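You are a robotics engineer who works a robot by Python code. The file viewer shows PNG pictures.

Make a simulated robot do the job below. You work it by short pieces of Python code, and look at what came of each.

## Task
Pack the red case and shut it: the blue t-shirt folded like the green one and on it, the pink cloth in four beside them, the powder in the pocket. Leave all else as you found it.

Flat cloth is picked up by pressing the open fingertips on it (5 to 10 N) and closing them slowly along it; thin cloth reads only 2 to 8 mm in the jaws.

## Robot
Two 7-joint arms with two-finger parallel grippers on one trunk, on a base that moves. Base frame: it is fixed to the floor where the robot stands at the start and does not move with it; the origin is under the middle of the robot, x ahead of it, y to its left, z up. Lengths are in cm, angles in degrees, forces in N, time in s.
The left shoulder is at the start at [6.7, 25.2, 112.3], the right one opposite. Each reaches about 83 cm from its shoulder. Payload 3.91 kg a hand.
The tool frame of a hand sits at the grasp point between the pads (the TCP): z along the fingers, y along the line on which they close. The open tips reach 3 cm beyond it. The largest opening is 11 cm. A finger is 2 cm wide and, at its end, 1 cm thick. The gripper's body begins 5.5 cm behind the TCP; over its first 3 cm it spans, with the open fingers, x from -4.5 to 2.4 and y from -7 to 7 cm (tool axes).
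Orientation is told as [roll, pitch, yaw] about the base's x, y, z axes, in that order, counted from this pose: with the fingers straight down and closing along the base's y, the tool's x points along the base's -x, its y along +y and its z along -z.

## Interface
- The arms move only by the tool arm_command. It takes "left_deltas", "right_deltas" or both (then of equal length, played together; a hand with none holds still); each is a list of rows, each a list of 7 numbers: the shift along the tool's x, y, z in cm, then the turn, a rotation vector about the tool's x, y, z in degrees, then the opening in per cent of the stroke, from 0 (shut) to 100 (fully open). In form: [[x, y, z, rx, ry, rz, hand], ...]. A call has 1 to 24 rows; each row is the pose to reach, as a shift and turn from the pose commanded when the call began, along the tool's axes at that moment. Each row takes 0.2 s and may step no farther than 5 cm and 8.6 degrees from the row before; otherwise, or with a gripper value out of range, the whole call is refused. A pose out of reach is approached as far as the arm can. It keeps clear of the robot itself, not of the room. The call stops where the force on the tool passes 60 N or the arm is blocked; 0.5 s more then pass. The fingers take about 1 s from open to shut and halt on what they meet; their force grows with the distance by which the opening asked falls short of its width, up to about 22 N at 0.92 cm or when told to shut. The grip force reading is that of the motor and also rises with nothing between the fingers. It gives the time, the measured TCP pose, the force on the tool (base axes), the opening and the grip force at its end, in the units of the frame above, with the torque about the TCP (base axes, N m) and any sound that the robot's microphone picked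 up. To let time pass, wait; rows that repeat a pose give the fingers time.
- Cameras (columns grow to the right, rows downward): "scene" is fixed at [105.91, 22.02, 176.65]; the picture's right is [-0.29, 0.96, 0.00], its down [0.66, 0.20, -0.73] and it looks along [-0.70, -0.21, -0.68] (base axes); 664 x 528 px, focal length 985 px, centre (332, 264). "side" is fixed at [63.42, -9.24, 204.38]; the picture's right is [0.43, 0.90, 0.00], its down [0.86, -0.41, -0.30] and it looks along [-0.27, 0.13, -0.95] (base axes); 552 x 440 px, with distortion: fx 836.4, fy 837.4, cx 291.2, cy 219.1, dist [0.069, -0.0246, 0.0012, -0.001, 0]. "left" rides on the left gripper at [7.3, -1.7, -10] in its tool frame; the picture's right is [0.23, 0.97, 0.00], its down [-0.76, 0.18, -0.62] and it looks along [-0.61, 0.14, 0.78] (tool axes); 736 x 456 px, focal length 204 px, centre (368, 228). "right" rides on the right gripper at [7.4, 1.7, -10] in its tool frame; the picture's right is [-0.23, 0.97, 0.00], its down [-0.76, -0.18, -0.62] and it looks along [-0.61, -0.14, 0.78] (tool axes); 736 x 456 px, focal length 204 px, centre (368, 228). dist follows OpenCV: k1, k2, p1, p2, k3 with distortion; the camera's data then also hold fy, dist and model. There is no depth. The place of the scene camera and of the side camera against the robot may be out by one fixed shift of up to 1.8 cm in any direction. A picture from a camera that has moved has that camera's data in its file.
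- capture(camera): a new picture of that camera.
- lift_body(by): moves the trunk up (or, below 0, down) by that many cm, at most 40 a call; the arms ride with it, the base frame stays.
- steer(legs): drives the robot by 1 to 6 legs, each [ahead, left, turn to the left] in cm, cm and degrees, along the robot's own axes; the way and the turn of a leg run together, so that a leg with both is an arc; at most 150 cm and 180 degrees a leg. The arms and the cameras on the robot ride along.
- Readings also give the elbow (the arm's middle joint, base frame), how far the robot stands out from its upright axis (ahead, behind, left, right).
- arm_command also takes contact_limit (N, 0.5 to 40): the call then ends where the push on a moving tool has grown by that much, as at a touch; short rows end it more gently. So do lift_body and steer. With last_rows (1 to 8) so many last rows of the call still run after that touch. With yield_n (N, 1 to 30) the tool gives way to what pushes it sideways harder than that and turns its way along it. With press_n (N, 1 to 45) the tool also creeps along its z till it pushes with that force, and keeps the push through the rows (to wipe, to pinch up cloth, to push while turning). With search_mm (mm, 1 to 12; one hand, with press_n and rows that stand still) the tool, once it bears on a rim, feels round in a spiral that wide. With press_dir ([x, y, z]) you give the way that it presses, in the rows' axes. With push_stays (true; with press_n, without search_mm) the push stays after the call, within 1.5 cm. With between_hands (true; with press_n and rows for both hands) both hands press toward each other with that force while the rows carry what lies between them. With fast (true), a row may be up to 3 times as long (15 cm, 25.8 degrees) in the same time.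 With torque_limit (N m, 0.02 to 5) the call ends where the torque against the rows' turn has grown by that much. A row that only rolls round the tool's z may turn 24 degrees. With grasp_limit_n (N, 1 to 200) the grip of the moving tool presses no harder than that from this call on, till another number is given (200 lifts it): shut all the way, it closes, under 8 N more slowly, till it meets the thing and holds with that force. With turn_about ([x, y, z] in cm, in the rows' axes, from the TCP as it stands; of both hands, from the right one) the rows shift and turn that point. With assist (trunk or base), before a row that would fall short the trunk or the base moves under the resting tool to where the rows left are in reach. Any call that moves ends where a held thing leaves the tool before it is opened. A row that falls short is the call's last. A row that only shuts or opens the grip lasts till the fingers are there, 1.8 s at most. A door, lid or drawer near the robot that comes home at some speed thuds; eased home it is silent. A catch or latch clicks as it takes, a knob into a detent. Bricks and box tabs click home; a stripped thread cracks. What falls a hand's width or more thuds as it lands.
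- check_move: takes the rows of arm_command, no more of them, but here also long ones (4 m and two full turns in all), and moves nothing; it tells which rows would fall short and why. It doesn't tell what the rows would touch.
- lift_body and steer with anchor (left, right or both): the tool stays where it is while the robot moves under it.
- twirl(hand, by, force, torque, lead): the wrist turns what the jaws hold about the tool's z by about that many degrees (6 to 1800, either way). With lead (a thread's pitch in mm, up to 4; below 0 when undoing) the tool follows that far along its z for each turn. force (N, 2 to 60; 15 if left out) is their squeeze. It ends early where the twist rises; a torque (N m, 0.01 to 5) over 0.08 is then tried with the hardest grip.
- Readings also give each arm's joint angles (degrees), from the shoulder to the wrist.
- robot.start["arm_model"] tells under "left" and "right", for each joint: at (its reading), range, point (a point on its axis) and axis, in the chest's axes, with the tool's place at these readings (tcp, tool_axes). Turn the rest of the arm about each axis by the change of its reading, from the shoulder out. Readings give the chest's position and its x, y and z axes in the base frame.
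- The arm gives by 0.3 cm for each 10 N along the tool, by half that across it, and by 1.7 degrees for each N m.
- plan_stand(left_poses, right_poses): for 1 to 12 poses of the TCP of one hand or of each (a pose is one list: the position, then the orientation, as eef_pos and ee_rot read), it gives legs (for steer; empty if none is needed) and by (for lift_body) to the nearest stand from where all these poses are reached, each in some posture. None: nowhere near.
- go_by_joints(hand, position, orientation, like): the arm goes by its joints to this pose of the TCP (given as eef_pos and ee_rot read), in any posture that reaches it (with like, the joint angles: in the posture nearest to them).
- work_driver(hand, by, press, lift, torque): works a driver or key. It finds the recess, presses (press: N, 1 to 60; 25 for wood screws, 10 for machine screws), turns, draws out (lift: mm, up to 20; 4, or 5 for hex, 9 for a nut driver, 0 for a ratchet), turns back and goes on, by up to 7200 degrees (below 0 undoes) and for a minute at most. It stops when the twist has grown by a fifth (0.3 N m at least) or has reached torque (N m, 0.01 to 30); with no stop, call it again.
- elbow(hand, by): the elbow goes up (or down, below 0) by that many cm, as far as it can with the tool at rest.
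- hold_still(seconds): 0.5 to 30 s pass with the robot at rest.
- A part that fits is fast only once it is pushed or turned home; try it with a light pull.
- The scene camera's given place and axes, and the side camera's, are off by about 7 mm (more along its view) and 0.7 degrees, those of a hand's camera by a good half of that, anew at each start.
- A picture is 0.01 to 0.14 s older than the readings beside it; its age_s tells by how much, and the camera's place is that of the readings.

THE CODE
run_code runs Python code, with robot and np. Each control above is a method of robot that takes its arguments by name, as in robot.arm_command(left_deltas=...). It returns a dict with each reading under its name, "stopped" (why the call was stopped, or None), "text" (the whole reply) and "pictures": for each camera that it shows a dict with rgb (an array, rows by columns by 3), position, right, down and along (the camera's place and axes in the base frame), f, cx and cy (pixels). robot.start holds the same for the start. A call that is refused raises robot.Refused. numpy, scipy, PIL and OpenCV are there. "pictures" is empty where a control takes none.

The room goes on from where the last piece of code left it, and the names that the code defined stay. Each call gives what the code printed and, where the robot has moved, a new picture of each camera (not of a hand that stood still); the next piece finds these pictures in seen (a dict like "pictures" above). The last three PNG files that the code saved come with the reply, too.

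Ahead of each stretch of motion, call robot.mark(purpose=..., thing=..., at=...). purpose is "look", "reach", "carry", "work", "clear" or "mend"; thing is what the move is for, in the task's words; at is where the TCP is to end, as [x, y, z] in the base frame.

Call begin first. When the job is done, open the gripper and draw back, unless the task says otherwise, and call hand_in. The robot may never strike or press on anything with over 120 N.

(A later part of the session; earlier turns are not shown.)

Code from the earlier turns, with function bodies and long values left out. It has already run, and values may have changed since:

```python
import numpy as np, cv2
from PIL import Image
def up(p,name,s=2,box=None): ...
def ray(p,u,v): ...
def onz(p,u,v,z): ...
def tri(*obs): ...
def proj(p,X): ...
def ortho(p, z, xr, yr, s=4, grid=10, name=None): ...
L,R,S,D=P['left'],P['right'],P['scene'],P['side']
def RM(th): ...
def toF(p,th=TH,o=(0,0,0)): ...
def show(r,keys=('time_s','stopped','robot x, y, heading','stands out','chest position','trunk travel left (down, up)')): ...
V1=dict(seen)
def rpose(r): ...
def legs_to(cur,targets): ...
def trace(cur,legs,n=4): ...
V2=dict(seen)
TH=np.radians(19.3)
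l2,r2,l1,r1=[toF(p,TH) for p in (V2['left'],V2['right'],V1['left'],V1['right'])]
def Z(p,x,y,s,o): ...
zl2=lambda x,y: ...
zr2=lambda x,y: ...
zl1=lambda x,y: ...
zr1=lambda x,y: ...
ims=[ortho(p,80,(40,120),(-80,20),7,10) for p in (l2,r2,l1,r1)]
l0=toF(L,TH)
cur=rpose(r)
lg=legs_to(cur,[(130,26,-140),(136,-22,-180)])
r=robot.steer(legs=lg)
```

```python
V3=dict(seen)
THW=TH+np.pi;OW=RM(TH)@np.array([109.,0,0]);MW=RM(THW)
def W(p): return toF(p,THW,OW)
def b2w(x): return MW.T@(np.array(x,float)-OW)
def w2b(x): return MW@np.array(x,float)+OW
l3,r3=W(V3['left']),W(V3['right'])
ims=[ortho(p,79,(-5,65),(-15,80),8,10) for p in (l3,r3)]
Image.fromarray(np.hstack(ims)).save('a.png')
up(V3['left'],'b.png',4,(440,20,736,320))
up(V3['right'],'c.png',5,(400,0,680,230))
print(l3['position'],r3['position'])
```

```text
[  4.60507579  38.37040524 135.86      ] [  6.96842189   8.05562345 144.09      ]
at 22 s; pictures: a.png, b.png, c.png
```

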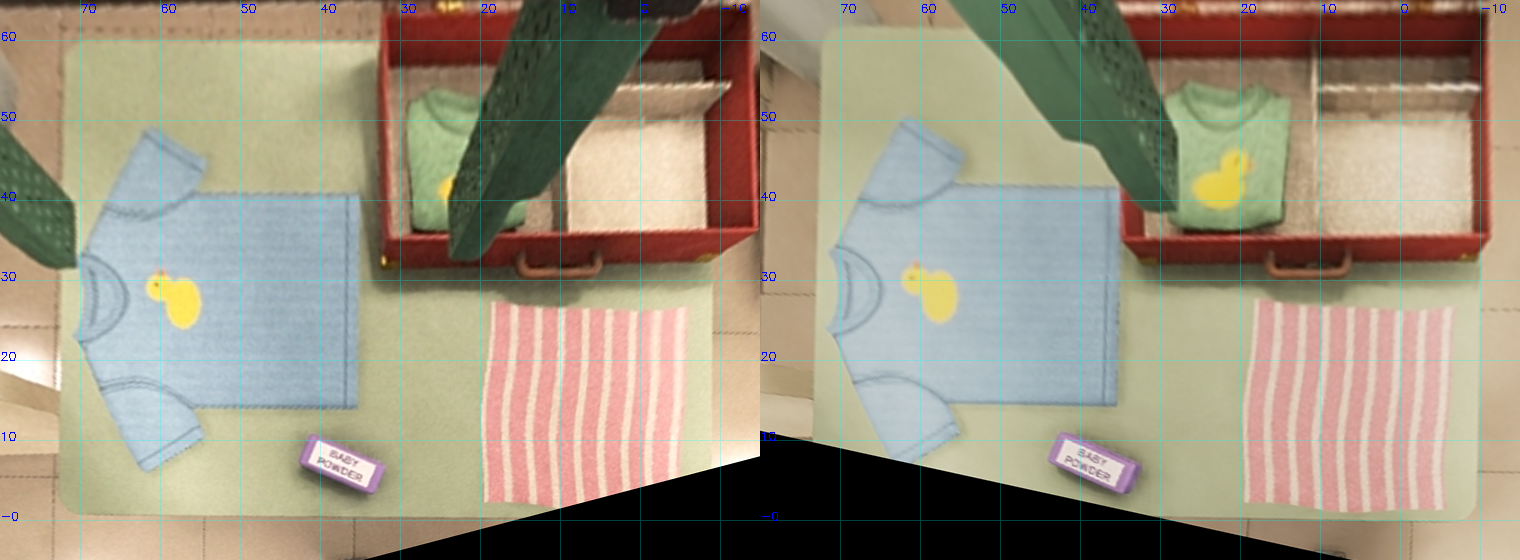

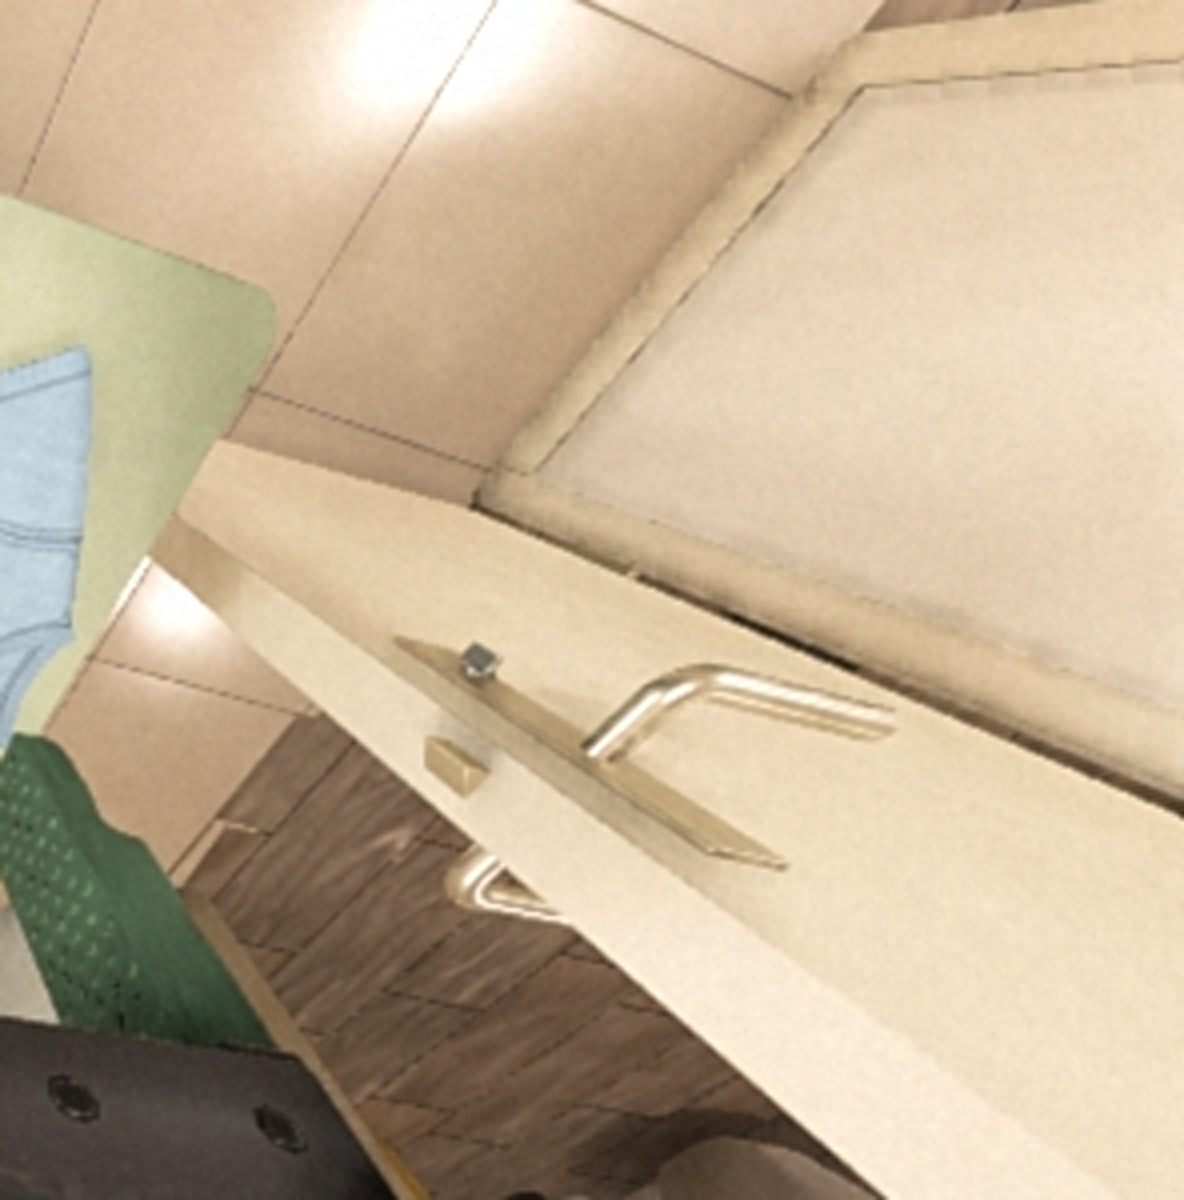

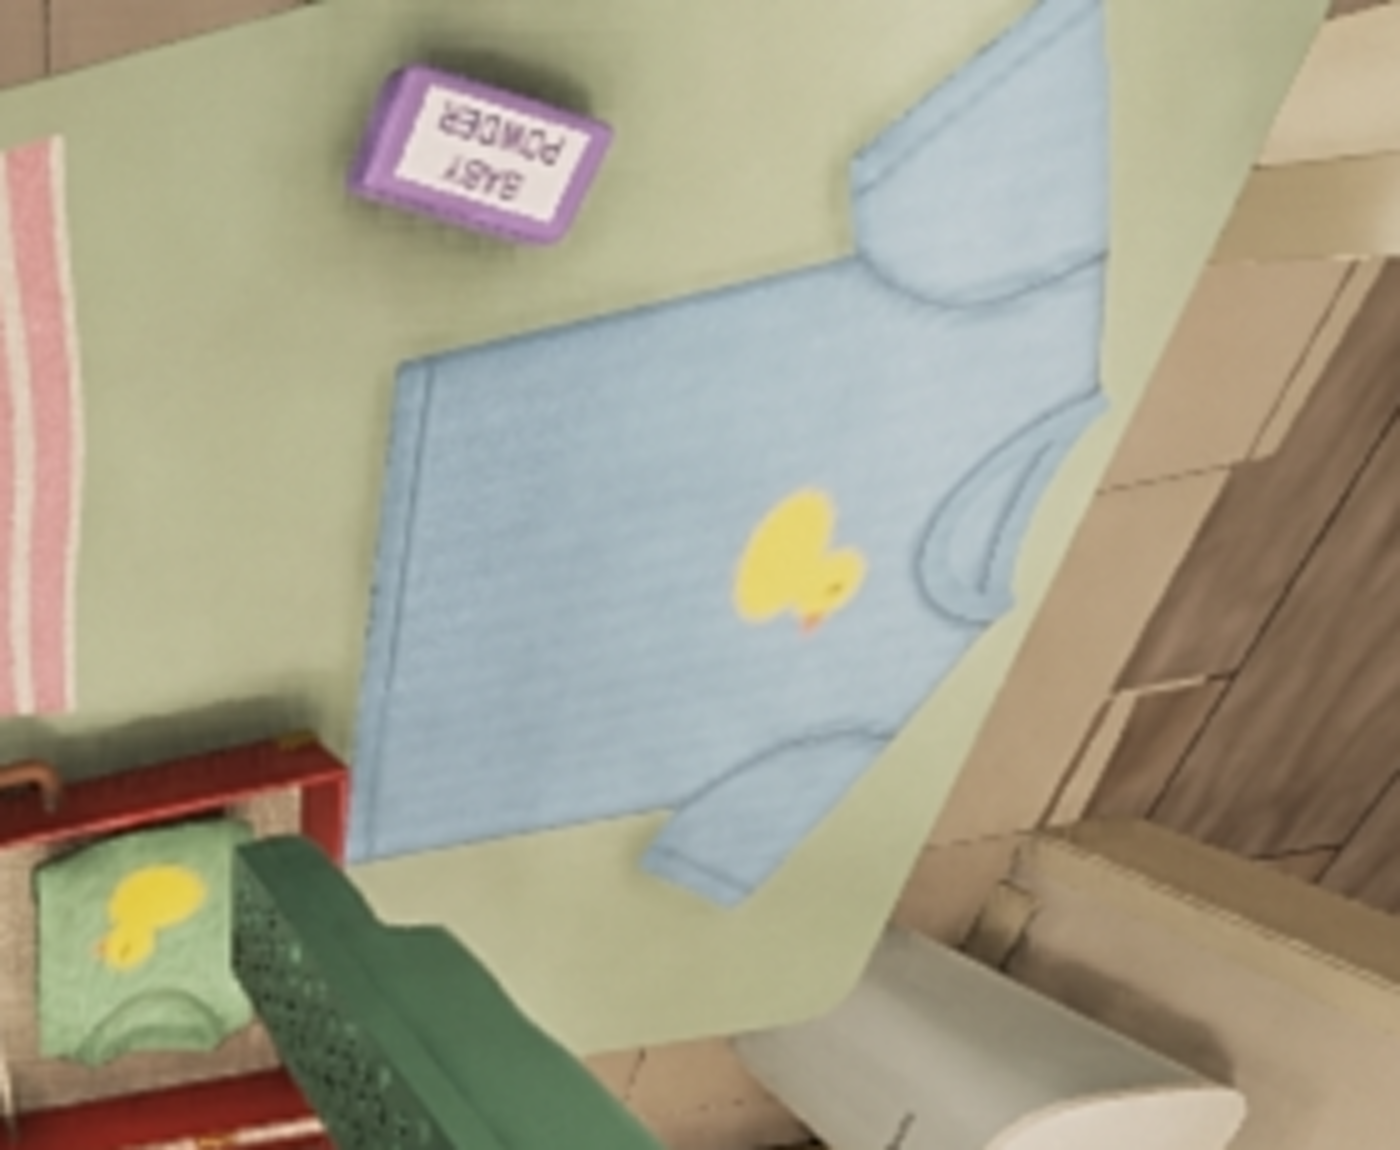

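```python
l1w,l0w=W(V1['left']),W(L)
def az(p,pts):
    ds=[ray(p,*q)[1][:2] for q in pts];ds=[d/np.linalg.norm(d) for d in ds]
    print('  az',[round(np.degrees(np.arctan2(d[1],d[0])),1) for d in ds]);d=np.mean(ds,0);return p['position'][:2],d/np.linalg.norm(d)
def X2(a,b):
    t=np.linalg.solve(np.array([a[1],-b[1]]).T,b[0]-a[0]);return (a[0]+t[0]*a[1]).round(1)
z3=lambda x,y:(440+x/4,20+y/4);z1=lambda x,y:(x/4,200+y/4)
near3=az(l3,[z3(180,515),z3(1130,1200)]);far3=az(l3,[z3(150,560),z3(890,1200)])
far1=az(l1w,[z1(695,335),z1(75,1020)]);near1=az(l1w,[z1(560,560),z1(175,1020)])
print('far corner',X2(far3,far1),'near corner',X2(near3,near1))
print('latch',tri((l3,*z3(455,768)),(l1w,*z1(567,508))))
print('hinge foot',onz(l3,*z3(475,505),0))
for q in[(600,750),(715,680),(895,720)]: print('handle',onz(l3,*z3(*q),103).round(1))
print('wall end',onz(l3,*z3(850,40),0))
print('powder',tri((l3,341,64),(r3,400+355/5,185/5)),tri((l3,361,77),(r3,400+495/5,155/5)))
print('duck',tri((l3,411,181),(r3,400+785/5,555/5)))
print('hem',tri((l3,347,112),(r3,480,73)))
```

```text
az [np.float64(76.1), np.float64(75.4)]
  az [np.float64(71.2), np.float64(70.7)]
  az [np.float64(110.4), np.float64(110.4)]
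  az [np.float64(112.4), np.float64(112.5)]
far corner [18.9 79.8] near corner [14.9 79.1]
latch (array([ 17.14,  80.73, 100.61]), [0.54, 0.54])
hinge foot [ 11.88360112 167.08957025   0.        ]
handle [ 14.1  84.4 103. ]
handle [  9.9  86.  103. ]
handle [  9.3  96.  103. ]
wall end [-43.84034085 166.76361697   0.        ]
powder (array([ 6.21, 32.54, 79.7 ]), [0.77, 0.77]) (array([ 6.86, 37.28, 82.67]), [0.43, 0.43])
duck (array([27.59, 57.66, 79.02]), [0.4, 0.4])
hem (array([14.25, 35.5 , 79.41]), [0.18, 0.18])
at 22 s; pictures: none, as the robot has not moved
```

```python
from scipy.spatial.transform import Rotation as Ro, Slerp
from scipy.optimize import least_squares
R0=np.diag([-1.,1,-1])
def rpy2R(a): return Ro.from_euler('xyz',a,degrees=True).as_matrix()@R0
def R2rpy(M): return Ro.from_matrix(M@R0).as_euler('xyz',degrees=True)
def Rax(ax,deg): 
    ax=np.array(ax,float);return Ro.from_rotvec(ax/np.linalg.norm(ax)*np.radians(deg)).as_matrix()
def ori(yaw,leanx=0,leany=0):
    # hand body leans toward +x by leanx, toward +y by leany (W frame)
    return Rax([0,1,0],leanx)@Rax([1,0,0],-leany)@Rax([0,0,1],yaw)@R0
def pose(r,h): return b2w(r[h+'_eef_pos']),MW.T@rpy2R(r[h+'_ee_rot'])
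def wbase(r):
    x,y,h=r['robot x, y, heading'];q=b2w([x,y,0]);return np.array([q[0],q[1],(h-np.degrees(THW)+180)%360-180])
AM=robot.start['arm_model']
def fk(h,q,cp,cR):
    m=AM[h];T=np.eye(3);t=np.zeros(3);pts=[]
    for i in range(7):
        p=np.array(m['point'][i]);pts.append(T@p+t)
        Ri=Rax(m['axis'][i],q[i]-m['at'][i]);t=t+T@(p-Ri@p);T=T@Ri
    tcp=T@np.array(m['tcp'])+t;Rt=T@np.array(m['tool_axes']).T
    return cp+cR@tcp,cR@Rt,np.array([cp+cR@p for p in pts])
def chest(r): return b2w(r['chest position']),MW.T@np.array(r['chest axes']).T
for h in('left','right'):
    p,Rt,pts=fk(h,r[h+'_joint angles'],*chest(r));print(p.round(2),pose(r,h)[0].round(2),np.abs(Rt-pose(r,h)[1]).max(),pts[3].round(1),b2w(r[h+'_elbow']).round(1))
def chest_at(b,low=True):
    M=RM(np.radians(b[2]));x,z,pit=(4.91,113.23,28.0) if low else (-0.8,125.7,8.8)
    return np.array([b[0],b[1],0])+M@np.array([x,0,z]),M@Rax([0,1,0],pit)
def ik(h,p,Rt,ch,q0,w=0.02):
    rg=np.array(AM[h]['range']);q0=np.clip(q0,rg[:,0]+.1,rg[:,1]-.1)
    def f(q):
        a,B,_=fk(h,q,*ch);return np.r_[a-p,Ro.from_matrix(B@Rt.T).as_rotvec()*30,w*.1*(q-q0)]
    s=least_squares(f,q0,bounds=(rg[:,0],rg[:,1]));return s.x,np.linalg.norm(s.fun[:6])
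def doorclear(pts):
    best=1e9
    for a,b in[(pts[1],pts[3]),(pts[3],pts[5]),(pts[5],pts[6])]:
        for t in np.linspace(0,1,12):
            x=a+t*(b-a);dx=max(15-x[0],0,x[0]-19);dy=max(79-x[1],0);best=min(best,np.hypot(dx,dy))
    return round(best,1)
print(wbase(r))
seq=[('pinch',([20.3,66.3,82],ori(-90,0,-10)),([20.3,37.3,82],ori(90))),
('up',([24,58,112],ori(-90,0,-5)),([24,29,112],ori(90))),
('startlay',([14,54,110],ori(-90)),([14,25,110],ori(90))),
('rev',([30,54,95],ori(-90)),([30,25,95],ori(90))),
('end',([13,54,83],ori(-90,-30)),([13,25,83],ori(90,-30))),
('mid',([14,40,82],ori(0,-12)),([26.5,40,82],ori(180,12))),
('midup',([14,40,105],ori(0,-12)),([26.5,40,105],ori(180,12))),
('case',([50,28,100],ori(-90,0,12)),([50,16,100],ori(90,0,-12))),
('case2',([37,28,84],ori(-90,-15,12)),([37,16,84],ori(90,-15,-12)))]
for b in[(-24,24,10),(-22,26,0),(-24,22,20)]:
    print(b);ch=chest_at(b);q={h:np.array(robot.start[h+'_joint angles']) for h in('left','right')}
    for nm,l_,r_ in seq:
        s=nm
        for h,t in(('left',l_),('right',r_)):
            q[h],e=ik(h,np.array(t[0]),t[1],ch,q[h]);pts=fk(h,q[h],*ch)[2]
            s+=' | %s e%.1f elb%s'%(q[h].round(0).astype(int),e,pts[3].round(0).astype(int))+(' door %s'%doorclear(pts) if h=='left' else '')
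        print(s)
```

```text
[ 11.76  40.25 125.83] [ 11.76  40.21 125.89] 0.0007993760652513782 [ -0.4  65.5 131.9] [ -0.4  65.4 131.9]
[ 14.36   6.48 134.01] [ 14.36   6.48 134.04] 0.0022237064505790096 [  2.2 -18.1 138.9] [  2.2 -18.2 139. ]
[-26.64356151  20.23959536   1.3       ]
(-24, 24, 10)
pinch | [ 126   51 -121  101   82  -71  -49] e0.0 elb[ -3  78 114] door 10.8 | [ 119    1 -110   88  -90   70 -172] e1.1 elb[ 19   8 112]
up | [ 150   40 -105   89  110 -100  -53] e0.0 elb[ -2  73 126] door 14.2 | [ 124   13  -65   94  -83  115 -172] e3.6 elb[ 20   1 117]
startlay | [ 153   50 -103  115  116  -94  -37] e0.0 elb[ -7  77 125] door 17.6 | [ 122   19  -63  113  -75  114 -161] e0.0 elb[ 20  -2 116]
rev | [ 132   32 -110   83  104  -80  -53] e0.0 elb[  4  70 119] door 13.3 | [ 126   24  -98  103  -90   84 -172] e7.2 elb[ 20  -5 116]
end | [ 110   62 -111  138   35  -67  -10] e0.0 elb[ -9  81 109] door 21.1 | [ 114   14 -113  130 -132   95 -138] e0.0 elb[ 20   1 109]
mid | [ 96  33 -89 124  56 -89  81] e0.0 elb[  3  70 101] door 15.4 | [ 158  -22 -147   95 -164  -27 -146] e16.4 elb[  9  18 130]
midup | [ 119   30  -69  124   91 -106   83] e0.0 elb[  6  69 114] door 13.7 | [ 170  -19 -147   76 -164  -64 -139] e11.1 elb[  6  16 135]
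case | [122 -19 -77  11  90 -83 -70] e8.5 elb[ 10  42 115] door 37.1 | [ 118    9 -147    2 -164  -88  -90] e19.4 elb[ 20   2 110]
case2 | [104   2 -86  62  72 -68 -40] e0.0 elb[ 10  54 105] door 25.7 | [  99    8 -147    2 -164  -67 -112] e21.6 elb[18  2 99]
(-22, 26, 0)
pinch | [ 129   69 -125  116   76  -74  -41] e0.0 elb[ -1  81 113] door 8.7 | [ 120   -8 -112   88  -90   68 -172] e2.4 elb[ 17   8 112]
up | [ 156   56 -106  105  111 -103  -42] e0.0 elb[  2  77 125] door 10.4 | [ 123    4  -64   93  -84  115 -172] e5.2 elb[ 18   1 117]
startlay | [ 160   64 -104  127  119  -98  -27] e0.0 elb[ -2  80 123] door 14.1 | [ 121   10  -62  110  -77  115 -166] e0.0 elb[ 18  -2 115]
rev | [ 137   49 -113  101  101  -80  -42] e0.0 elb[  8  75 119] door 8.3 | [ 128   14 -100  102  -90   80 -172] e8.6 elb[ 17  -4 118]
end | [ 104   73 -111  144   29  -69   -4] e2.5 elb[ -3  82 108] door 16.5 | [ 117    6 -115  129 -132   90 -140] e0.0 elb[ 18   0 110]
mid | [ 91  41 -88 135  53 -94  92] e0.0 elb[  9  71 100] door 10.3 | [ 154  -23 -147   90 -164  -31 -155] e14.0 elb[ 11  15 128]
midup | [ 118   37  -65  135   96 -109   97] e0.0 elb[ 13  69 114] door 10.1 | [ 170  -23 -147   72 -164  -68 -146] e8.2 elb[  5  15 134]
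case | [122 -11 -75  11  88 -88 -67] e3.5 elb[ 17  42 115] door 35.2 | [ 132    7 -147   37 -164  -64  -95] e19.2 elb[ 17  -2 118]
case2 | [100  17 -81  82  64 -74 -27] e0.0 elb[ 16  58 102] door 20.9 | [ 142   12 -147   99 -103   22 -172] e4.7 elb[ 16  -4 123]
(-24, 22, 20)
pinch | [ 123   36 -117   88   86  -71  -57] e0.0 elb[ -6  74 113] door 12.6 | [ 119   11 -111   93  -90   69 -168] e0.0 elb[ 23   9 112]
up | [ 145   26 -102   75  109  -99  -62] e0.0 elb[ -4  69 126] door 17.2 | [ 125   23  -66   97  -80  115 -172] e0.7 elb[ 24   1 117]
startlay | [ 148   38 -100  104  115  -93  -45] e0.0 elb[-10  74 126] door 20.0 | [ 124   28  -65  119  -70  111 -154] e0.0 elb[ 24  -2 117]
rev | [ 129   17 -106   67  105  -82  -62] e0.0 elb[  2  66 118] door 17.5 | [ 123   35  -94  107  -90   88 -172] e4.8 elb[ 24  -5 115]
end | [ 107   52 -104  129   41  -64  -20] e0.0 elb[-14  78 107] door 23.8 | [ 108   21 -110  135 -134  102 -133] e0.0 elb[ 24   3 106]
mid | [ 93  24 -85 116  56 -91  69] e0.0 elb[-3 68 99] door 21.2 | [ 142   -1 -147   95 -164  -18 -157] e18.2 elb[ 20  14 123]
midup | [ 115   20  -66  116   86 -109   73] e0.0 elb[  1  67 112] door 18.4 | [ 170  -10 -147   84 -164  -60 -134] e14.1 elb[  9  15 136]
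case | [123 -23 -90  17 103 -78 -69] e11.9 elb[  7  43 115] door 36.8 | [ 116   19 -147    2 -164  -91  -90] e19.7 elb[ 24   3 109]
case2 | [ 111  -14 -101   44   92  -60  -53] e0.0 elb[  7  48 108] door 31.6 | [  98   17 -147    2 -164  -70 -109] e23.1 elb[21  3 99]
at 22 s; pictures: none, as the robot has not moved
```

```python
seq=[('pinch',([20.3,66.3,82],ori(-90,0,-10)),([20.3,37.3,82],ori(-90))),
('up',([24,58,112],ori(-90,0,-5)),([24,29,112],ori(-90))),
('startlay',([14,54,110],ori(-90)),([14,25,110],ori(-90))),
('rev',([30,54,95],ori(-90)),([30,25,95],ori(-90))),
('end',([13,54,83],ori(-90,-30)),([13,25,83],ori(-90,-30))),
('mid',([14,40,82],ori(0,-12)),([26.5,40,82],ori(0,15))),
('midup',([14,40,105],ori(0,-12)),([26.5,40,105],ori(0,15))),
('case',([50,28,100],ori(-90,-15,12)),([50,16,100],ori(-90,-15,-15))),
('case2',([37,28,84],ori(-90,-15,12)),([37,16,84],ori(-90,-15,-15)))]
def test(seq,b,q=None,low=True):
    print(b);ch=chest_at(b,low);q=q or {h:np.array(robot.start[h+'_joint angles']) for h in('left','right')};q=dict(q)
    for nm,l_,r_ in seq:
        s=nm
        for h,t in(('left',l_),('right',r_)):
            if t is None: continue
            q[h],e=ik(h,np.array(t[0]),t[1],ch,q[h]);pts=fk(h,q[h],*ch)[2]
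            s+=' | %s e%.1f elb%s'%(q[h].round(0).astype(int),e,pts[3].round(0).astype(int))+(' door %s'%doorclear(pts) if h=='left' else '')
        print(s)
for b in[(-22,25,12),(-19,24,15),(-22,22,22)]: test(seq,b)
```

```text
(-22, 25, 12)
pinch | [ 126   49 -122  104   81  -71  -46] e0.0 elb[ -2  79 114] door 10.1 | [ 119    5 -110   94  -90   70   10] e0.0 elb[ 22   8 112]
up | [ 150   38 -104   92  111  -99  -50] e0.0 elb[ -1  74 127] door 13.4 | [144  21 -90  95 -65  97  -2] e0.0 elb[ 20  -1 126]
startlay | [ 153   48 -101  117  117  -93  -35] e0.0 elb[ -6  78 126] door 16.8 | [147  28 -88 119 -61  91  14] e0.0 elb[ 19  -5 127]
rev | [ 133   31 -109   86  104  -79  -50] e0.0 elb[  5  71 119] door 12.1 | [ 130   28 -103   98  -80   81   -9] e0.0 elb[ 22  -5 118]
end | [ 109   59 -111  140   34  -69   -7] e0.0 elb[ -8  81 108] door 20.0 | [ 112   16 -114  135 -133   99   47] e0.0 elb[ 23   2 108]
mid | [ 93  29 -88 126  55 -92  82] e0.0 elb[  4  70 100] door 14.4 | [ 101    0  -84   63  -94   91 -106] e0.0 elb[ 20  11 103]
midup | [ 117   25  -67  126   91 -108   87] e0.0 elb[  8  69 113] door 12.6 | [121  -1 -72  63 -80 110 -99] e0.0 elb[ 21  12 115]
case | [122 -23 -78  11  86 -73 -70] e3.9 elb[ 11  42 115] door 36.8 | [ 112   33  -68   68 -101   84  -48] e0.0 elb[ 22  -8 110]
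case2 | [105   0 -89  65  73 -67 -37] e0.0 elb[ 12  55 105] door 24.4 | [  92   47  -73  103 -115   71  -26] e0.0 elb[ 17 -15 102]
(-19, 24, 15)
pinch | [ 127   49 -122  107   80  -71  -46] e0.0 elb[ -2  79 114] door 10.1 | [ 117    7 -108  100  -95   72   18] e0.0 elb[ 27   9 110]
up | [ 151   39 -104   96  112  -98  -50] e0.0 elb[ -1  74 127] door 13.3 | [142  24 -86 102 -66  98   6] e0.0 elb[ 25  -1 125]
startlay | [ 154   49 -101  120  119  -93  -35] e0.0 elb[ -6  77 126] door 17.0 | [144  28 -83 124 -60  92  23] e0.0 elb[ 24  -4 126]
rev | [ 134   31 -110   91  104  -79  -49] e0.0 elb[  5  72 119] door 11.6 | [ 128   32 -100  107  -83   84   -1] e0.0 elb[ 26  -5 117]
end | [ 109   60 -112  143   32  -69   -8] e0.0 elb[ -8  81 108] door 20.3 | [ 109   12 -114  138 -132  105   54] e0.0 elb[ 27   6 106]
mid | [ 92  29 -89 129  53 -94  83] e0.0 elb[ 4 70 99] door 14.1 | [ 99   5 -84  73 -94  91 -98] e0.0 elb[ 25  10 102]
midup | [ 117   24  -66  129   92 -109   89] e0.0 elb[  9  69 113] door 12.0 | [119   3 -72  73 -78 109 -90] e0.0 elb[ 26  11 114]
case | [123 -23 -89  16  98 -74 -68] e2.4 elb[ 13  42 115] door 36.0 | [ 109   41  -66   81 -102   86  -40] e0.0 elb[ 25 -11 109]
case2 | [ 112    0 -100   72   81  -60  -31] e0.0 elb[ 14  56 108] door 23.3 | [  89   52  -72  112 -118   72  -19] e0.0 elb[ 20 -17 102]
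(-22, 22, 22)
pinch | [ 123   36 -118   90   85  -70  -56] e0.0 elb[ -5  75 113] door 12.4 | [ 117   14 -109   99  -94   72   17] e0.0 elb[ 26   9 111]
up | [ 146   26 -101   79  110  -99  -61] e0.0 elb[ -4  69 126] door 16.8 | [143  30 -89 101 -66  99   6] e0.0 elb[ 24  -1 125]
startlay | [149  38 -99 107 116 -93 -45] e0.0 elb[ -9  74 126] door 19.8 | [146  34 -87 124 -60  93  23] e0.0 elb[ 24  -4 126]
rev | [ 129   17 -107   71  105  -81  -61] e0.0 elb[  2  66 118] door 16.8 | [ 130   38 -102  106  -82   83   -2] e0.0 elb[ 26  -5 117]
end | [ 107   51 -104  131   40  -65  -20] e0.0 elb[-13  79 107] door 23.6 | [ 110   19 -113  138 -132  103   55] e0.0 elb[ 26   6 107]
mid | [ 92  23 -85 118  55 -92  70] e0.0 elb[-3 68 98] door 20.7 | [100  11 -83  71 -93  90 -98] e0.0 elb[ 24  10 103]
midup | [ 114   18  -65  119   86 -110   75] e0.0 elb[  2  67 111] door 17.6 | [120  10 -73  72 -78 108 -91] e0.0 elb[ 25  11 114]
case | [123 -23 -90  23  98 -68 -68] e7.3 elb[  8  44 115] door 35.5 | [ 110   48  -68   80 -100   84  -40] e0.0 elb[ 25 -11 110]
case2 | [ 111  -13 -101   50   90  -60  -49] e0.0 elb[  8  50 108] door 30.0 | [  91   59  -75  111 -116   69  -17] e0.0 elb[ 20 -17 104]
at 22 s; pictures: none, as the robot has not moved
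```

```python
from scipy.interpolate import PchipInterpolator
def showw(r):
    print('t',r['time_s'],'stopped',r['stopped'],'base',wbase(r).round(1))
    for h in('left','right'):
        p,Rt=pose(r,h);print(h,p.round(2),'tip',(p+3*Rt[:,2]).round(2),R2rpy(Rt).round(1),'F',(MW.T@np.array(r[h+'_force'])).round(1),'gap',r[h+'_finger_gap'],r[h+'_grasp_force'],'elb',b2w(r[h+'_elbow']).round(0),r[h+'_joint angles'])
    for ln in r['text'].split('\n'):
        if not any(ln.startswith(k) for k in('left_','right_','time_s','trunk travel','robot x','stands out','chest ')): print('  >',ln)
grip={'left':100.,'right':100.}
def tip2tcp(t,Rt): return np.array(t,float)-3*Rt[:,2]
def plan(way,vmax=3.5,wmax=7.0,n=None,ease=True):
    # way: {hand:[(tip,R,gap_cm or None),...]}; same number of waypoints per hand; smooth path of the finger tips
    D={};m=len(next(iter(way.values())));seg=np.zeros(m)
    for h,w in way.items():
        p0,Rs=pose(r,h);P_=[p0+3*Rs[:,2]];RR=[Rs];G=[grip[h]]
        for t,Rt,g in w:
            P_.append(np.array(t,float) if t is not None else P_[-1]);RR.append(Rt if Rt is not None else RR[-1]);G.append(G[-1] if g is None else g/11*100)
        for i in range(m):
            seg[i]=max(seg[i],np.linalg.norm(P_[i+1]-P_[i])/vmax,np.degrees(Ro.from_matrix(RR[i+1]@RR[i].T).magnitude())/wmax,abs(G[i+1]-G[i])/25,.3)
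        D[h]=(p0,Rs,np.array(P_),RR,np.array(G))
    T=np.r_[0,np.cumsum(seg)];n0=n or int(np.ceil(T[-1]))+(2 if ease else 0)
    for n_ in range(n0,60):
        v=np.ones(n_)
        if ease and n_>=4: v[0]=v[-1]=.35;v[1]=v[-2]=.75
        ts=np.minimum(np.cumsum(v)/v.sum()*T[-1],T[-1]);out={};ok=True
        for h,(p0,Rs,P_,RR,G) in D.items():
            pp=PchipInterpolator(T,P_)(ts) if m>1 else P_[0]+np.outer(ts/T[-1],P_[1]-P_[0])
            rr=Slerp(T,Ro.from_matrix(np.array(RR)))(ts).as_matrix();gg=np.interp(ts,T,G);rows=[];lp=p0;lR=Rs
            for a,B,g in zip(pp,rr,gg):
                a=tip2tcp(a,B)
                if np.linalg.norm(a-lp)>4.9 or np.degrees(Ro.from_matrix(B@lR.T).magnitude())>8.4: ok=False
                lp,lR=a,B
                rows.append([float(x) for x in np.r_[Rs.T@(a-p0),Ro.from_matrix(Rs.T@B).as_rotvec(degrees=True),np.clip(g,0,100)].round(3)])
            out[h+'_deltas']=rows
        if ok: break
    return out
def run(rows,**kw):
    global r
    r=robot.arm_command(**rows,**kw)
    for h in('left','right'):
        if h+'_deltas' in rows: grip[h]=rows[h+'_deltas'][-1][6]
    showw(r);return r
def go(way,vmax=3.5,wmax=7.0,n=None,ease=True,check=True,**kw):
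    rows=plan(way,vmax,wmax,n,ease);print('rows',len(next(iter(rows.values()))))
    if check:
        c=robot.check_move(**rows);print('check:',c['text'][:400])
    return run(rows,**kw)
def mark(purpose,thing,tip,Rt=None):
    robot.mark(purpose=purpose,thing=thing,at=[float(x) for x in w2b(np.array(tip)+[0,0,3]).round(1)])
def drive(*targets,**kw):
    global r
    r=robot.steer(legs=legs_to(wbase(r),targets),**kw);showw(r)
mark('reach','blue t-shirt',[20.3,66,79])
drive((-22,24,15))
r=robot.lift_body(by=-12);showw(r)
way={'left':[([19,62,92],ori(-90,0,-10),4.5)],'right':[([20,38,92],ori(-90),4.5)]}
rows=plan(way);print(len(rows['left_deltas']));print(robot.check_move(**rows)['text'])
```

```text
t 24.2 stopped None base [-22.1  24.   15.3]
left [ 10.48  52.73 125.84] tip [ 10.47  52.72 122.84] [-0.2  0.4 15.5] F [-0.3  0.2  0.2] gap 11.0 0.0 elb [ -7.  74. 132.] [110.3, 40.1, -70.0, 106.1, 107.8, -113.3, 71.5]
right [ 21.19  20.66 134.02] tip [ 21.19  20.66 131.02] [ 0.   0.1 14.8] F [-0.  -0.1 -0.1] gap 11.0 0.0 elb [ 15.  -6. 139.] [123.9, 29.7, -76.2, 89.7, -66.1, 115.0, -111.3]
t 26.1 stopped None base [-22.1  24.   15.3]
left [ 10.4   52.68 114.03] tip [ 10.39  52.67 111.03] [-0.2  0.2 15.5] F [-0.1  0.3 -0.2] gap 11.0 0.1 elb [ -3.  77. 119.] [129.2, 42.2, -63.9, 116.3, 114.6, -115.2, 81.9]
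right [ 21.1   20.59 122.17] tip [ 21.11  20.59 119.17] [ 0.  -0.2 14.8] F [-0.1 -0.2  0. ] gap 11.0 0.2 elb [ 20.  -7. 127.] [145.4, 32.8, -72.9, 99.9, -59.1, 115.2, -101.7]
18
every row is in reach
at 26 s; pictures: scene, right, left, side
```

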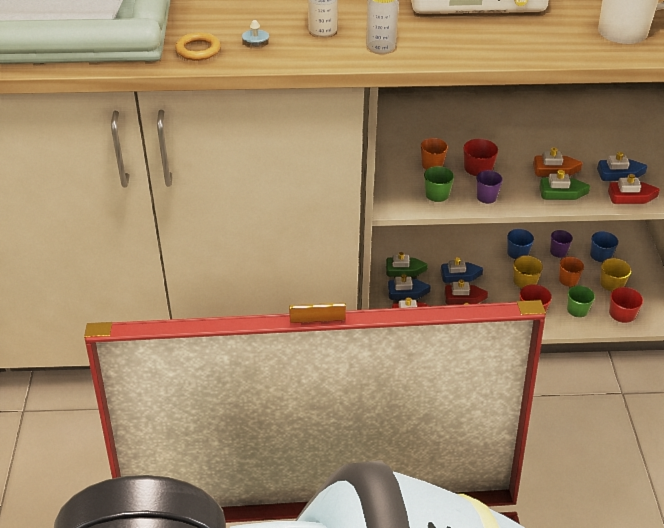

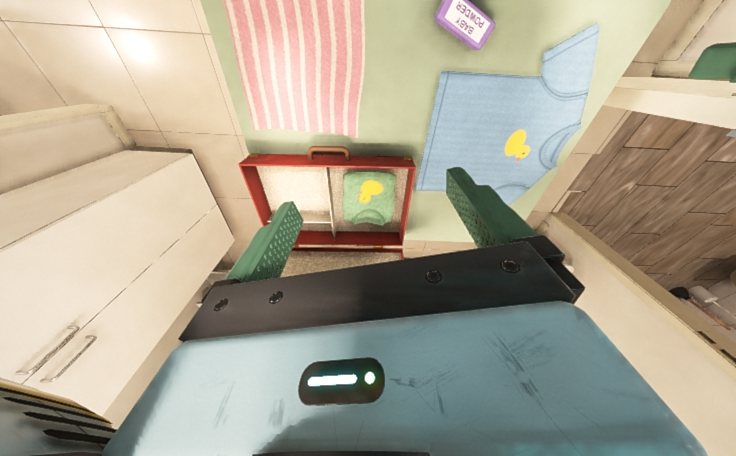

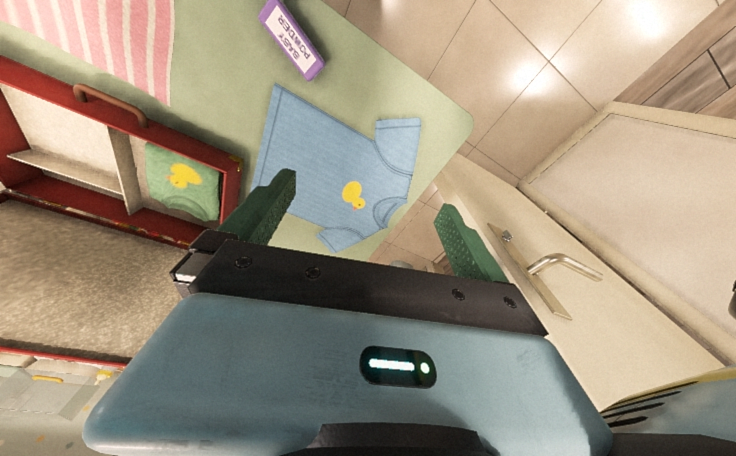

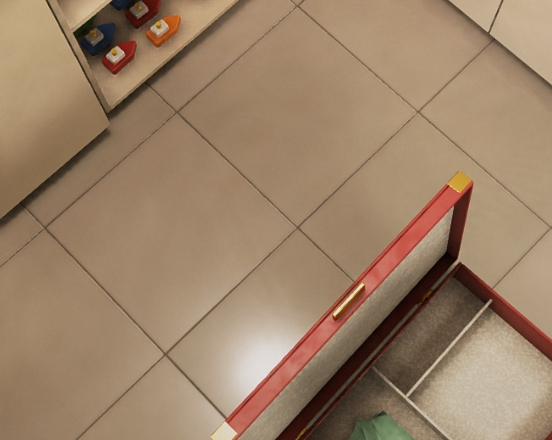

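```python
V4=dict(seen)
run(rows)
V5={c:robot.capture(camera=c)['pictures'][c] for c in('left','right')}
ims=[ortho(W(p),79,(0,55),(10,80),10,5) for p in (V5['left'],V5['right'],V4['left'],V4['right'])]
Image.fromarray(np.vstack([np.hstack(ims[:2]),np.hstack(ims[2:])])).save('a.png')
```

```text
t 30.2 stopped None base [-22.   24.   15.3]
left [18.95 61.47 94.7 ] tip [18.94 61.98 91.74] [ -0.1   9.9 -90.1] F [-0.2 -0.   0.2] gap 4.62 0.2 elb [ -4.  78. 114.] [122.4, 47.2, -93.7, 108.8, 85.9, -95.8, -44.2]
right [19.91 38.   94.85] tip [19.89 38.01 91.85] [ -0.4   0.1 -90. ] F [ 0.1 -0.   0.2] gap 4.51 0.1 elb [ 22.   8. 122.] [135.7, 8.3, -107.2, 97.9, -73.6, 73.6, 9.9]
  > left joints allow a turn about the tool's z of: [120.0, -210.0]
  > right joints allow a turn about the tool's z of: [180.0, -180.0]
at 30 s; pictures: scene, right, left, side, a.png
```

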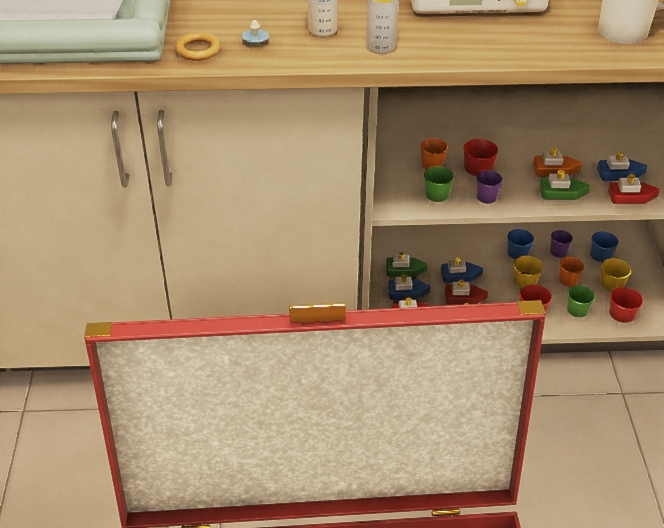

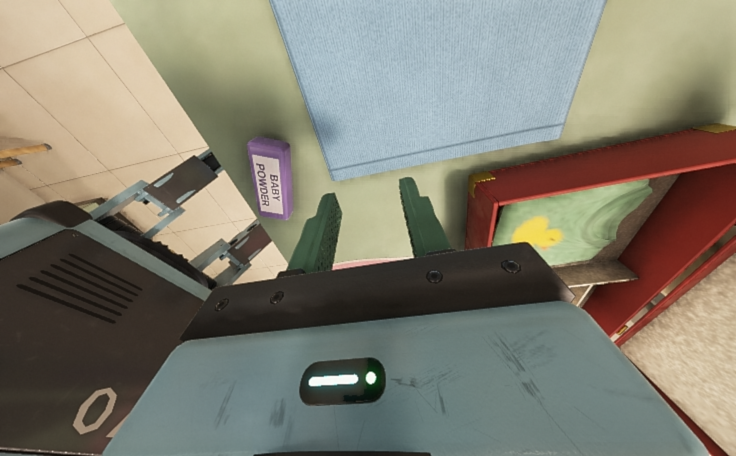

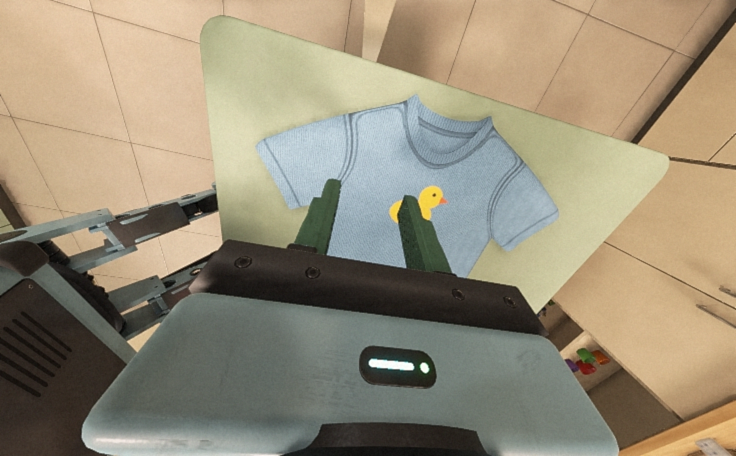

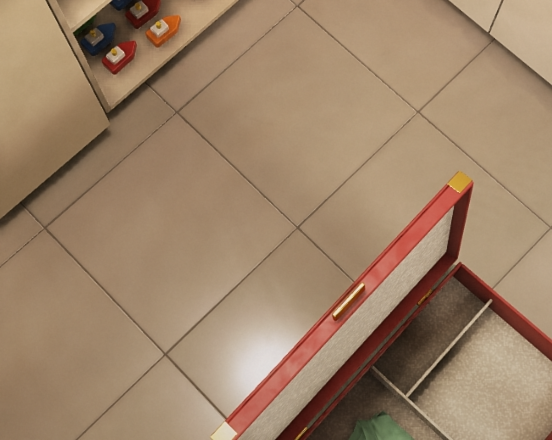

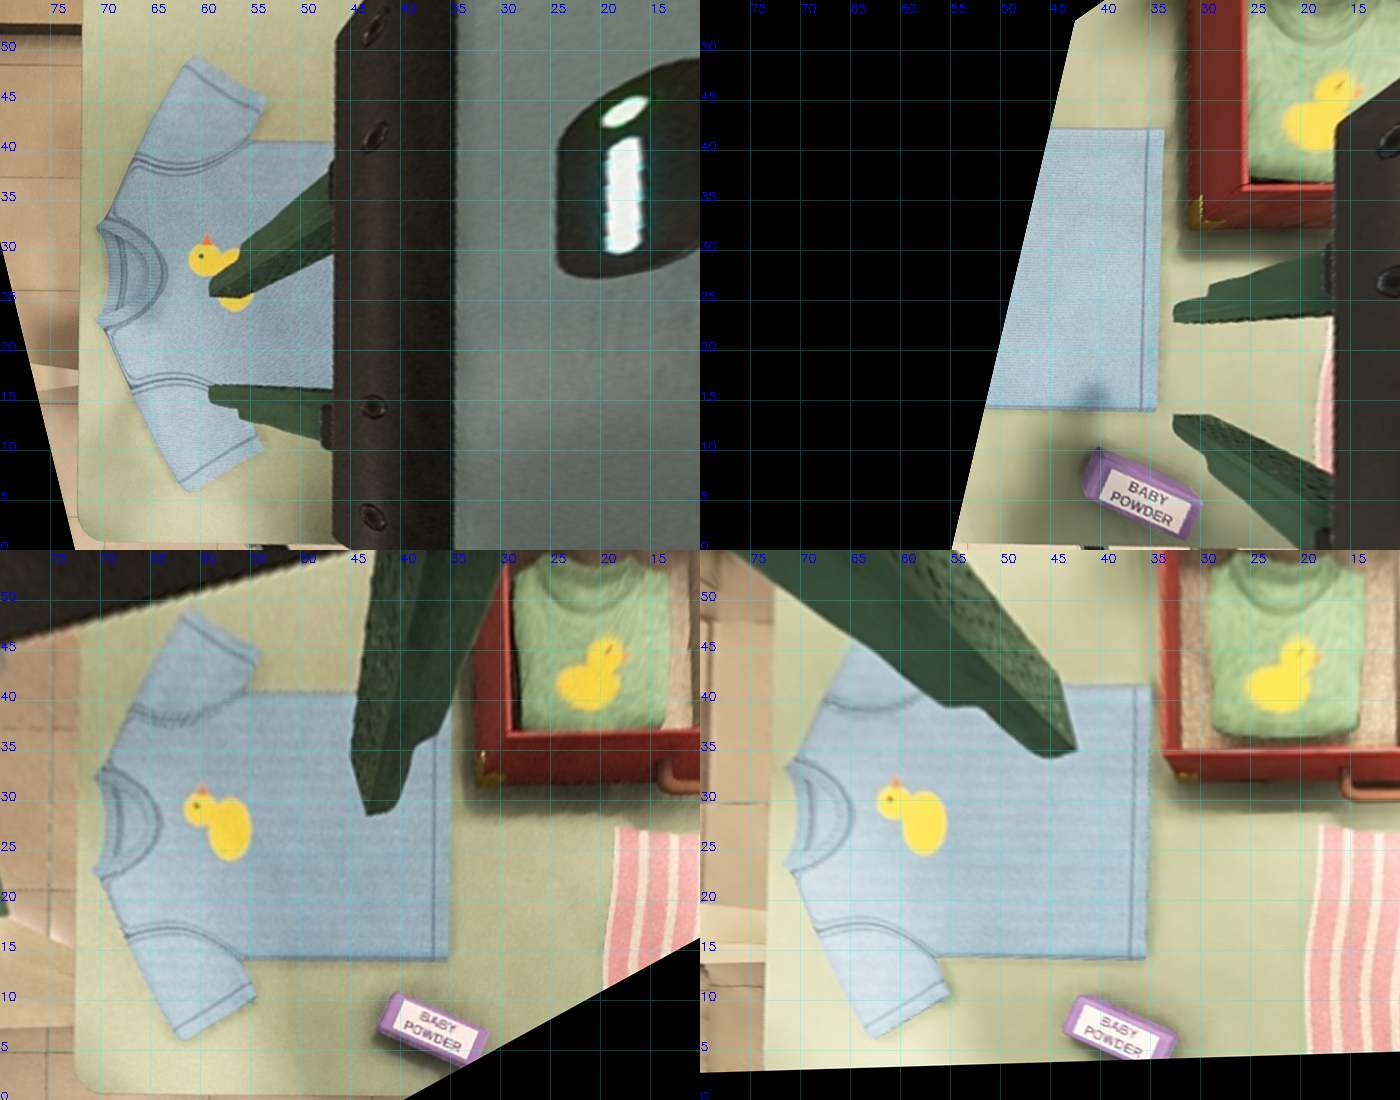

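```python
views=[('left',V2['left']),('right',V2['right']),('left',V3['left']),('right',V3['right']),('left',V4['left']),('right',V4['right']),('left',V5['left']),('right',V5['right']),('left',V1['left']),('right',V1['right'])]
pts0={'H1':(14,35.3),'H2':(40.8,35.2),'S1':(6.1,61.6),'S2':(10.4,54.5),'S3':(48.8,61.3),'S4':(44.6,54.2),'N1':(22.5,70.6),'N2':(32.8,70.5),'E':(29.2,60.3),'A1':(14.2,55.8),'A2':(40.8,55.3),'P1':(2.2,19.5),'P2':(27.2,18.5),'P3':(26.5,-5.8),'P4':(1.3,-5.2)}
refv={'H1':2,'H2':2,'S1':2,'S2':2,'S3':2,'S4':2,'N1':2,'N2':3,'E':2,'A1':2,'A2':2,'P1':3,'P2':3,'P3':3,'P4':3}
def feat(im):
    lab=cv2.cvtColor(im,cv2.COLOR_RGB2LAB).astype(np.float32);lab[...,0]*=.3
    return cv2.GaussianBlur(lab,(0,0),1.5)
obs=[]
for nm,(x,y) in pts0.items():
    T=feat(ortho(W(views[refv[nm]][1]),79,(x-2.5,x+2.5),(y-2.5,y+2.5),10,0))[:50,:50];s=nm
    for i,(c,p) in enumerate(views):
        I=ortho(W(p),79,(x-5,x+5),(y-5,y+5),10,0)[:100,:100]
        m=cv2.matchTemplate(feat(I),T,cv2.TM_CCOEFF_NORMED);_,sc,_,(cx,cy)=cv2.minMaxLoc(m)
        X=np.array([x-(cy-25)/10,y-(cx-25)/10,79])
        uv=proj(W(p),X)
        if sc>.86 and 3<cx<47 and 3<cy<47 and 8<uv[0]<728 and 8<uv[1]<300:
            obs.append((nm,i,uv));s+=' v%d(%.1f,%.1f)'%(i,X[0],X[1])
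    print(s)
names=list(pts0)
def corr(p,c6):
    q=dict(p);A=np.array([p['right'],p['down'],p['along']]).T
    q['position']=np.array(p['position'])+A@c6[:3];B=A@Ro.from_rotvec(np.radians(c6[3:6])).as_matrix()
    q['right'],q['down'],q['along']=B.T;return q
def res(x):
    cc={'left':x[:6],'right':x[6:12]};z=x[12];PP=x[13:13+2*len(names)].reshape(-1,2);dv=x[13+2*len(names):].reshape(-1,6)
    cams=[corr(corr(W(p),cc[c]),dv[i]) for i,(c,p) in enumerate(views)]
    o=[(proj(cams[i],[*PP[names.index(nm)],z])-uv)/.6 for nm,i,uv in obs]
    sg=np.array([.35,.35,.35,.35,.35,.35])
    return np.r_[np.concatenate(o),x[:6]/sg,x[6:12]/sg,(dv/np.array([.2,.2,.2,.15,.15,.15])).ravel()]
x0=np.r_[np.zeros(12),79,np.array([pts0[n] for n in names]).ravel(),np.zeros(6*len(views))]
s=least_squares(res,x0,loss='soft_l1');x=s.x
print('left',x[:6].round(2),'right',x[6:12].round(2),'z',x[12].round(2),'rms',np.sqrt(np.mean(s.fun[:2*len(obs)]**2))*.6)
print(dict(zip(names,x[13:13+2*len(names)].reshape(-1,2).round(1).tolist())));print(x[13+2*len(names):].reshape(-1,6).round(2))
CC={'left':x[:6],'right':x[6:12]}
```

```text
H1 v0(13.8,34.8) v2(14.0,35.3) v3(14.4,35.4) v4(14.0,35.1) v5(14.1,35.3) v9(13.7,36.0)
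H2 v2(40.8,35.2) v7(42.1,33.8)
S1 v2(6.1,61.6) v4(6.1,61.5) v5(6.3,62.4) v6(5.9,60.9)
S2 v2(10.4,54.5) v3(10.9,55.1) v4(10.3,54.4) v5(10.6,55.1) v6(9.9,53.9)
S3 v2(48.8,61.3) v3(50.1,61.8) v6(49.0,60.7) v8(48.7,60.7)
S4 v2(44.6,54.2) v3(45.6,54.5) v4(44.6,54.1) v6(44.9,53.6) v8(44.5,53.7) v9(44.9,54.9)
N1 v2(22.5,70.6) v3(23.4,71.3) v4(22.4,70.5) v5(23.1,71.3) v6(22.4,70.0)
N2 v3(32.8,70.5) v4(31.7,69.7) v5(32.6,70.5) v6(31.7,69.4) v8(31.7,68.7)
E v2(29.2,60.3) v3(30.1,60.8) v4(29.2,60.2) v5(29.9,60.9) v6(29.3,59.9) v9(29.2,61.0)
A1 v2(14.2,55.8) v3(14.7,56.3) v4(14.2,55.7) v5(14.4,56.3)
A2 v2(40.8,55.3) v3(41.9,55.5) v4(40.8,55.2) v6(40.8,54.8) v8(40.9,54.6) v9(41.0,55.9)
P1 v0(2.0,19.3) v1(2.0,20.2) v2(2.2,19.6) v3(2.2,19.5)
P2 v2(26.8,18.9) v3(27.2,18.5) v4(26.7,18.8) v5(26.9,18.4)
P3 v0(26.3,-5.4) v1(26.4,-5.2) v2(26.4,-5.0) v3(26.5,-5.8) v5(26.4,-5.9)
P4 v0(1.4,-5.0) v1(1.0,-4.5) v3(1.3,-5.2)
left [ 0.02  0.11 -0.51 -0.21 -0.17 -0.18] right [ 0.13 -0.34  0.24 -0.18  0.22 -0.6 ] z 79.77 rms 0.26538235608806043
{'H1': [14.0, 34.9], 'H2': [41.0, 34.8], 'S1': [6.1, 61.1], 'S2': [10.3, 54.1], 'S3': [48.7, 60.9], 'S4': [44.6, 53.9], 'N1': [22.4, 70.1], 'N2': [31.7, 69.4], 'E': [29.2, 60.0], 'A1': [14.1, 55.4], 'A2': [40.8, 55.0], 'P1': [2.3, 19.3], 'P2': [26.8, 18.5], 'P3': [26.5, -5.4], 'P4': [1.6, -5.0]}
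[[-0.01  0.02 -0.03 -0.01 -0.02  0.  ]
 [ 0.05  0.01 -0.01 -0.01  0.04  0.  ]
 [-0.09  0.02 -0.1  -0.01 -0.03 -0.04]
 [ 0.08 -0.01  0.02  0.01  0.01 -0.  ]
 [-0.06  0.01 -0.04 -0.   -0.03 -0.05]
 [-0.01  0.01  0.01 -0.03 -0.02 -0.03]
 [ 0.21 -0.02  0.05  0.01  0.05  0.03]
 [-0.15 -0.14  0.06  0.02 -0.04 -0.04]
 [ 0.02 -0.01  0.01 -0.01  0.01  0.02]
 [ 0.05  0.02 -0.02 -0.02  0.04  0.01]]
at 30 s; pictures: none, as the robot has not moved
```

```python
def cam(c,p=None):
    p=p or robot.capture(camera=c)['pictures'][c]
    return corr(W(p),CC[c]) if c in CC else W(p)
ZT=79.7
mark('reach','blue t-shirt',[20.1,65.8,ZT])
go({'left':[([20.1,65.8,ZT+1.0],ori(-90,0,-8),4.5)],'right':[([20.1,36.7,ZT+1.0],ori(-90),4.5)]},vmax=3,check=False)
still=lambda h,n:[[0,0,0,0,0,0,grip[h]]]*n
run({'left_deltas':still('left',4),'right_deltas':still('right',4)},press_n=7)
```

```text
rows 6
t 31.7 stopped None base [-22.   24.   15.3]
left [20.16 65.45 83.72] tip [20.15 65.87 80.75] [ -0.2   8.1 -90.1] F [-0.3  0.2  0.1] gap 4.62 0.0 elb [ -5.  79. 109.] [112.1, 48.6, -98.8, 100.7, 77.2, -83.0, -51.3]
right [20.13 36.71 83.72] tip [20.14 36.71 80.72] [  0.2   0.  -90. ] F [ 0.1 -0.   0.1] gap 4.51 0.1 elb [ 23.   9. 116.] [127.0, 6.8, -117.0, 97.8, -84.1, 63.4, 12.8]
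  > left joints allow a turn about the tool's z of: [120.0, -230.0]
  > right joints allow a turn about the tool's z of: [160.0, -180.0]
t 33.0 stopped None base [-22.   24.   15.3]
left [20.14 65.51 82.94] tip [20.13 65.93 79.97] [ -0.2   8.  -90.1] F [-0.8 -0.2  7.6] gap 4.37 1.4 elb [ -5.  79. 109.] [111.1, 48.5, -98.9, 100.0, 76.6, -82.1, -51.5]
right [20.13 36.71 83.21] tip [20.14 36.71 80.21] [  0.3   0.1 -90. ] F [ 0.1 -1.   7.4] gap 4.51 0.0 elb [ 23.   9. 116.] [126.3, 6.5, -117.3, 97.4, -84.6, 63.0, 12.9]
  > left joints allow a turn about the tool's z of: [120.0, -230.0]
  > right joints allow a turn about the tool's z of: [160.0, -180.0]
at 33 s; pictures: scene, right, left, side
```

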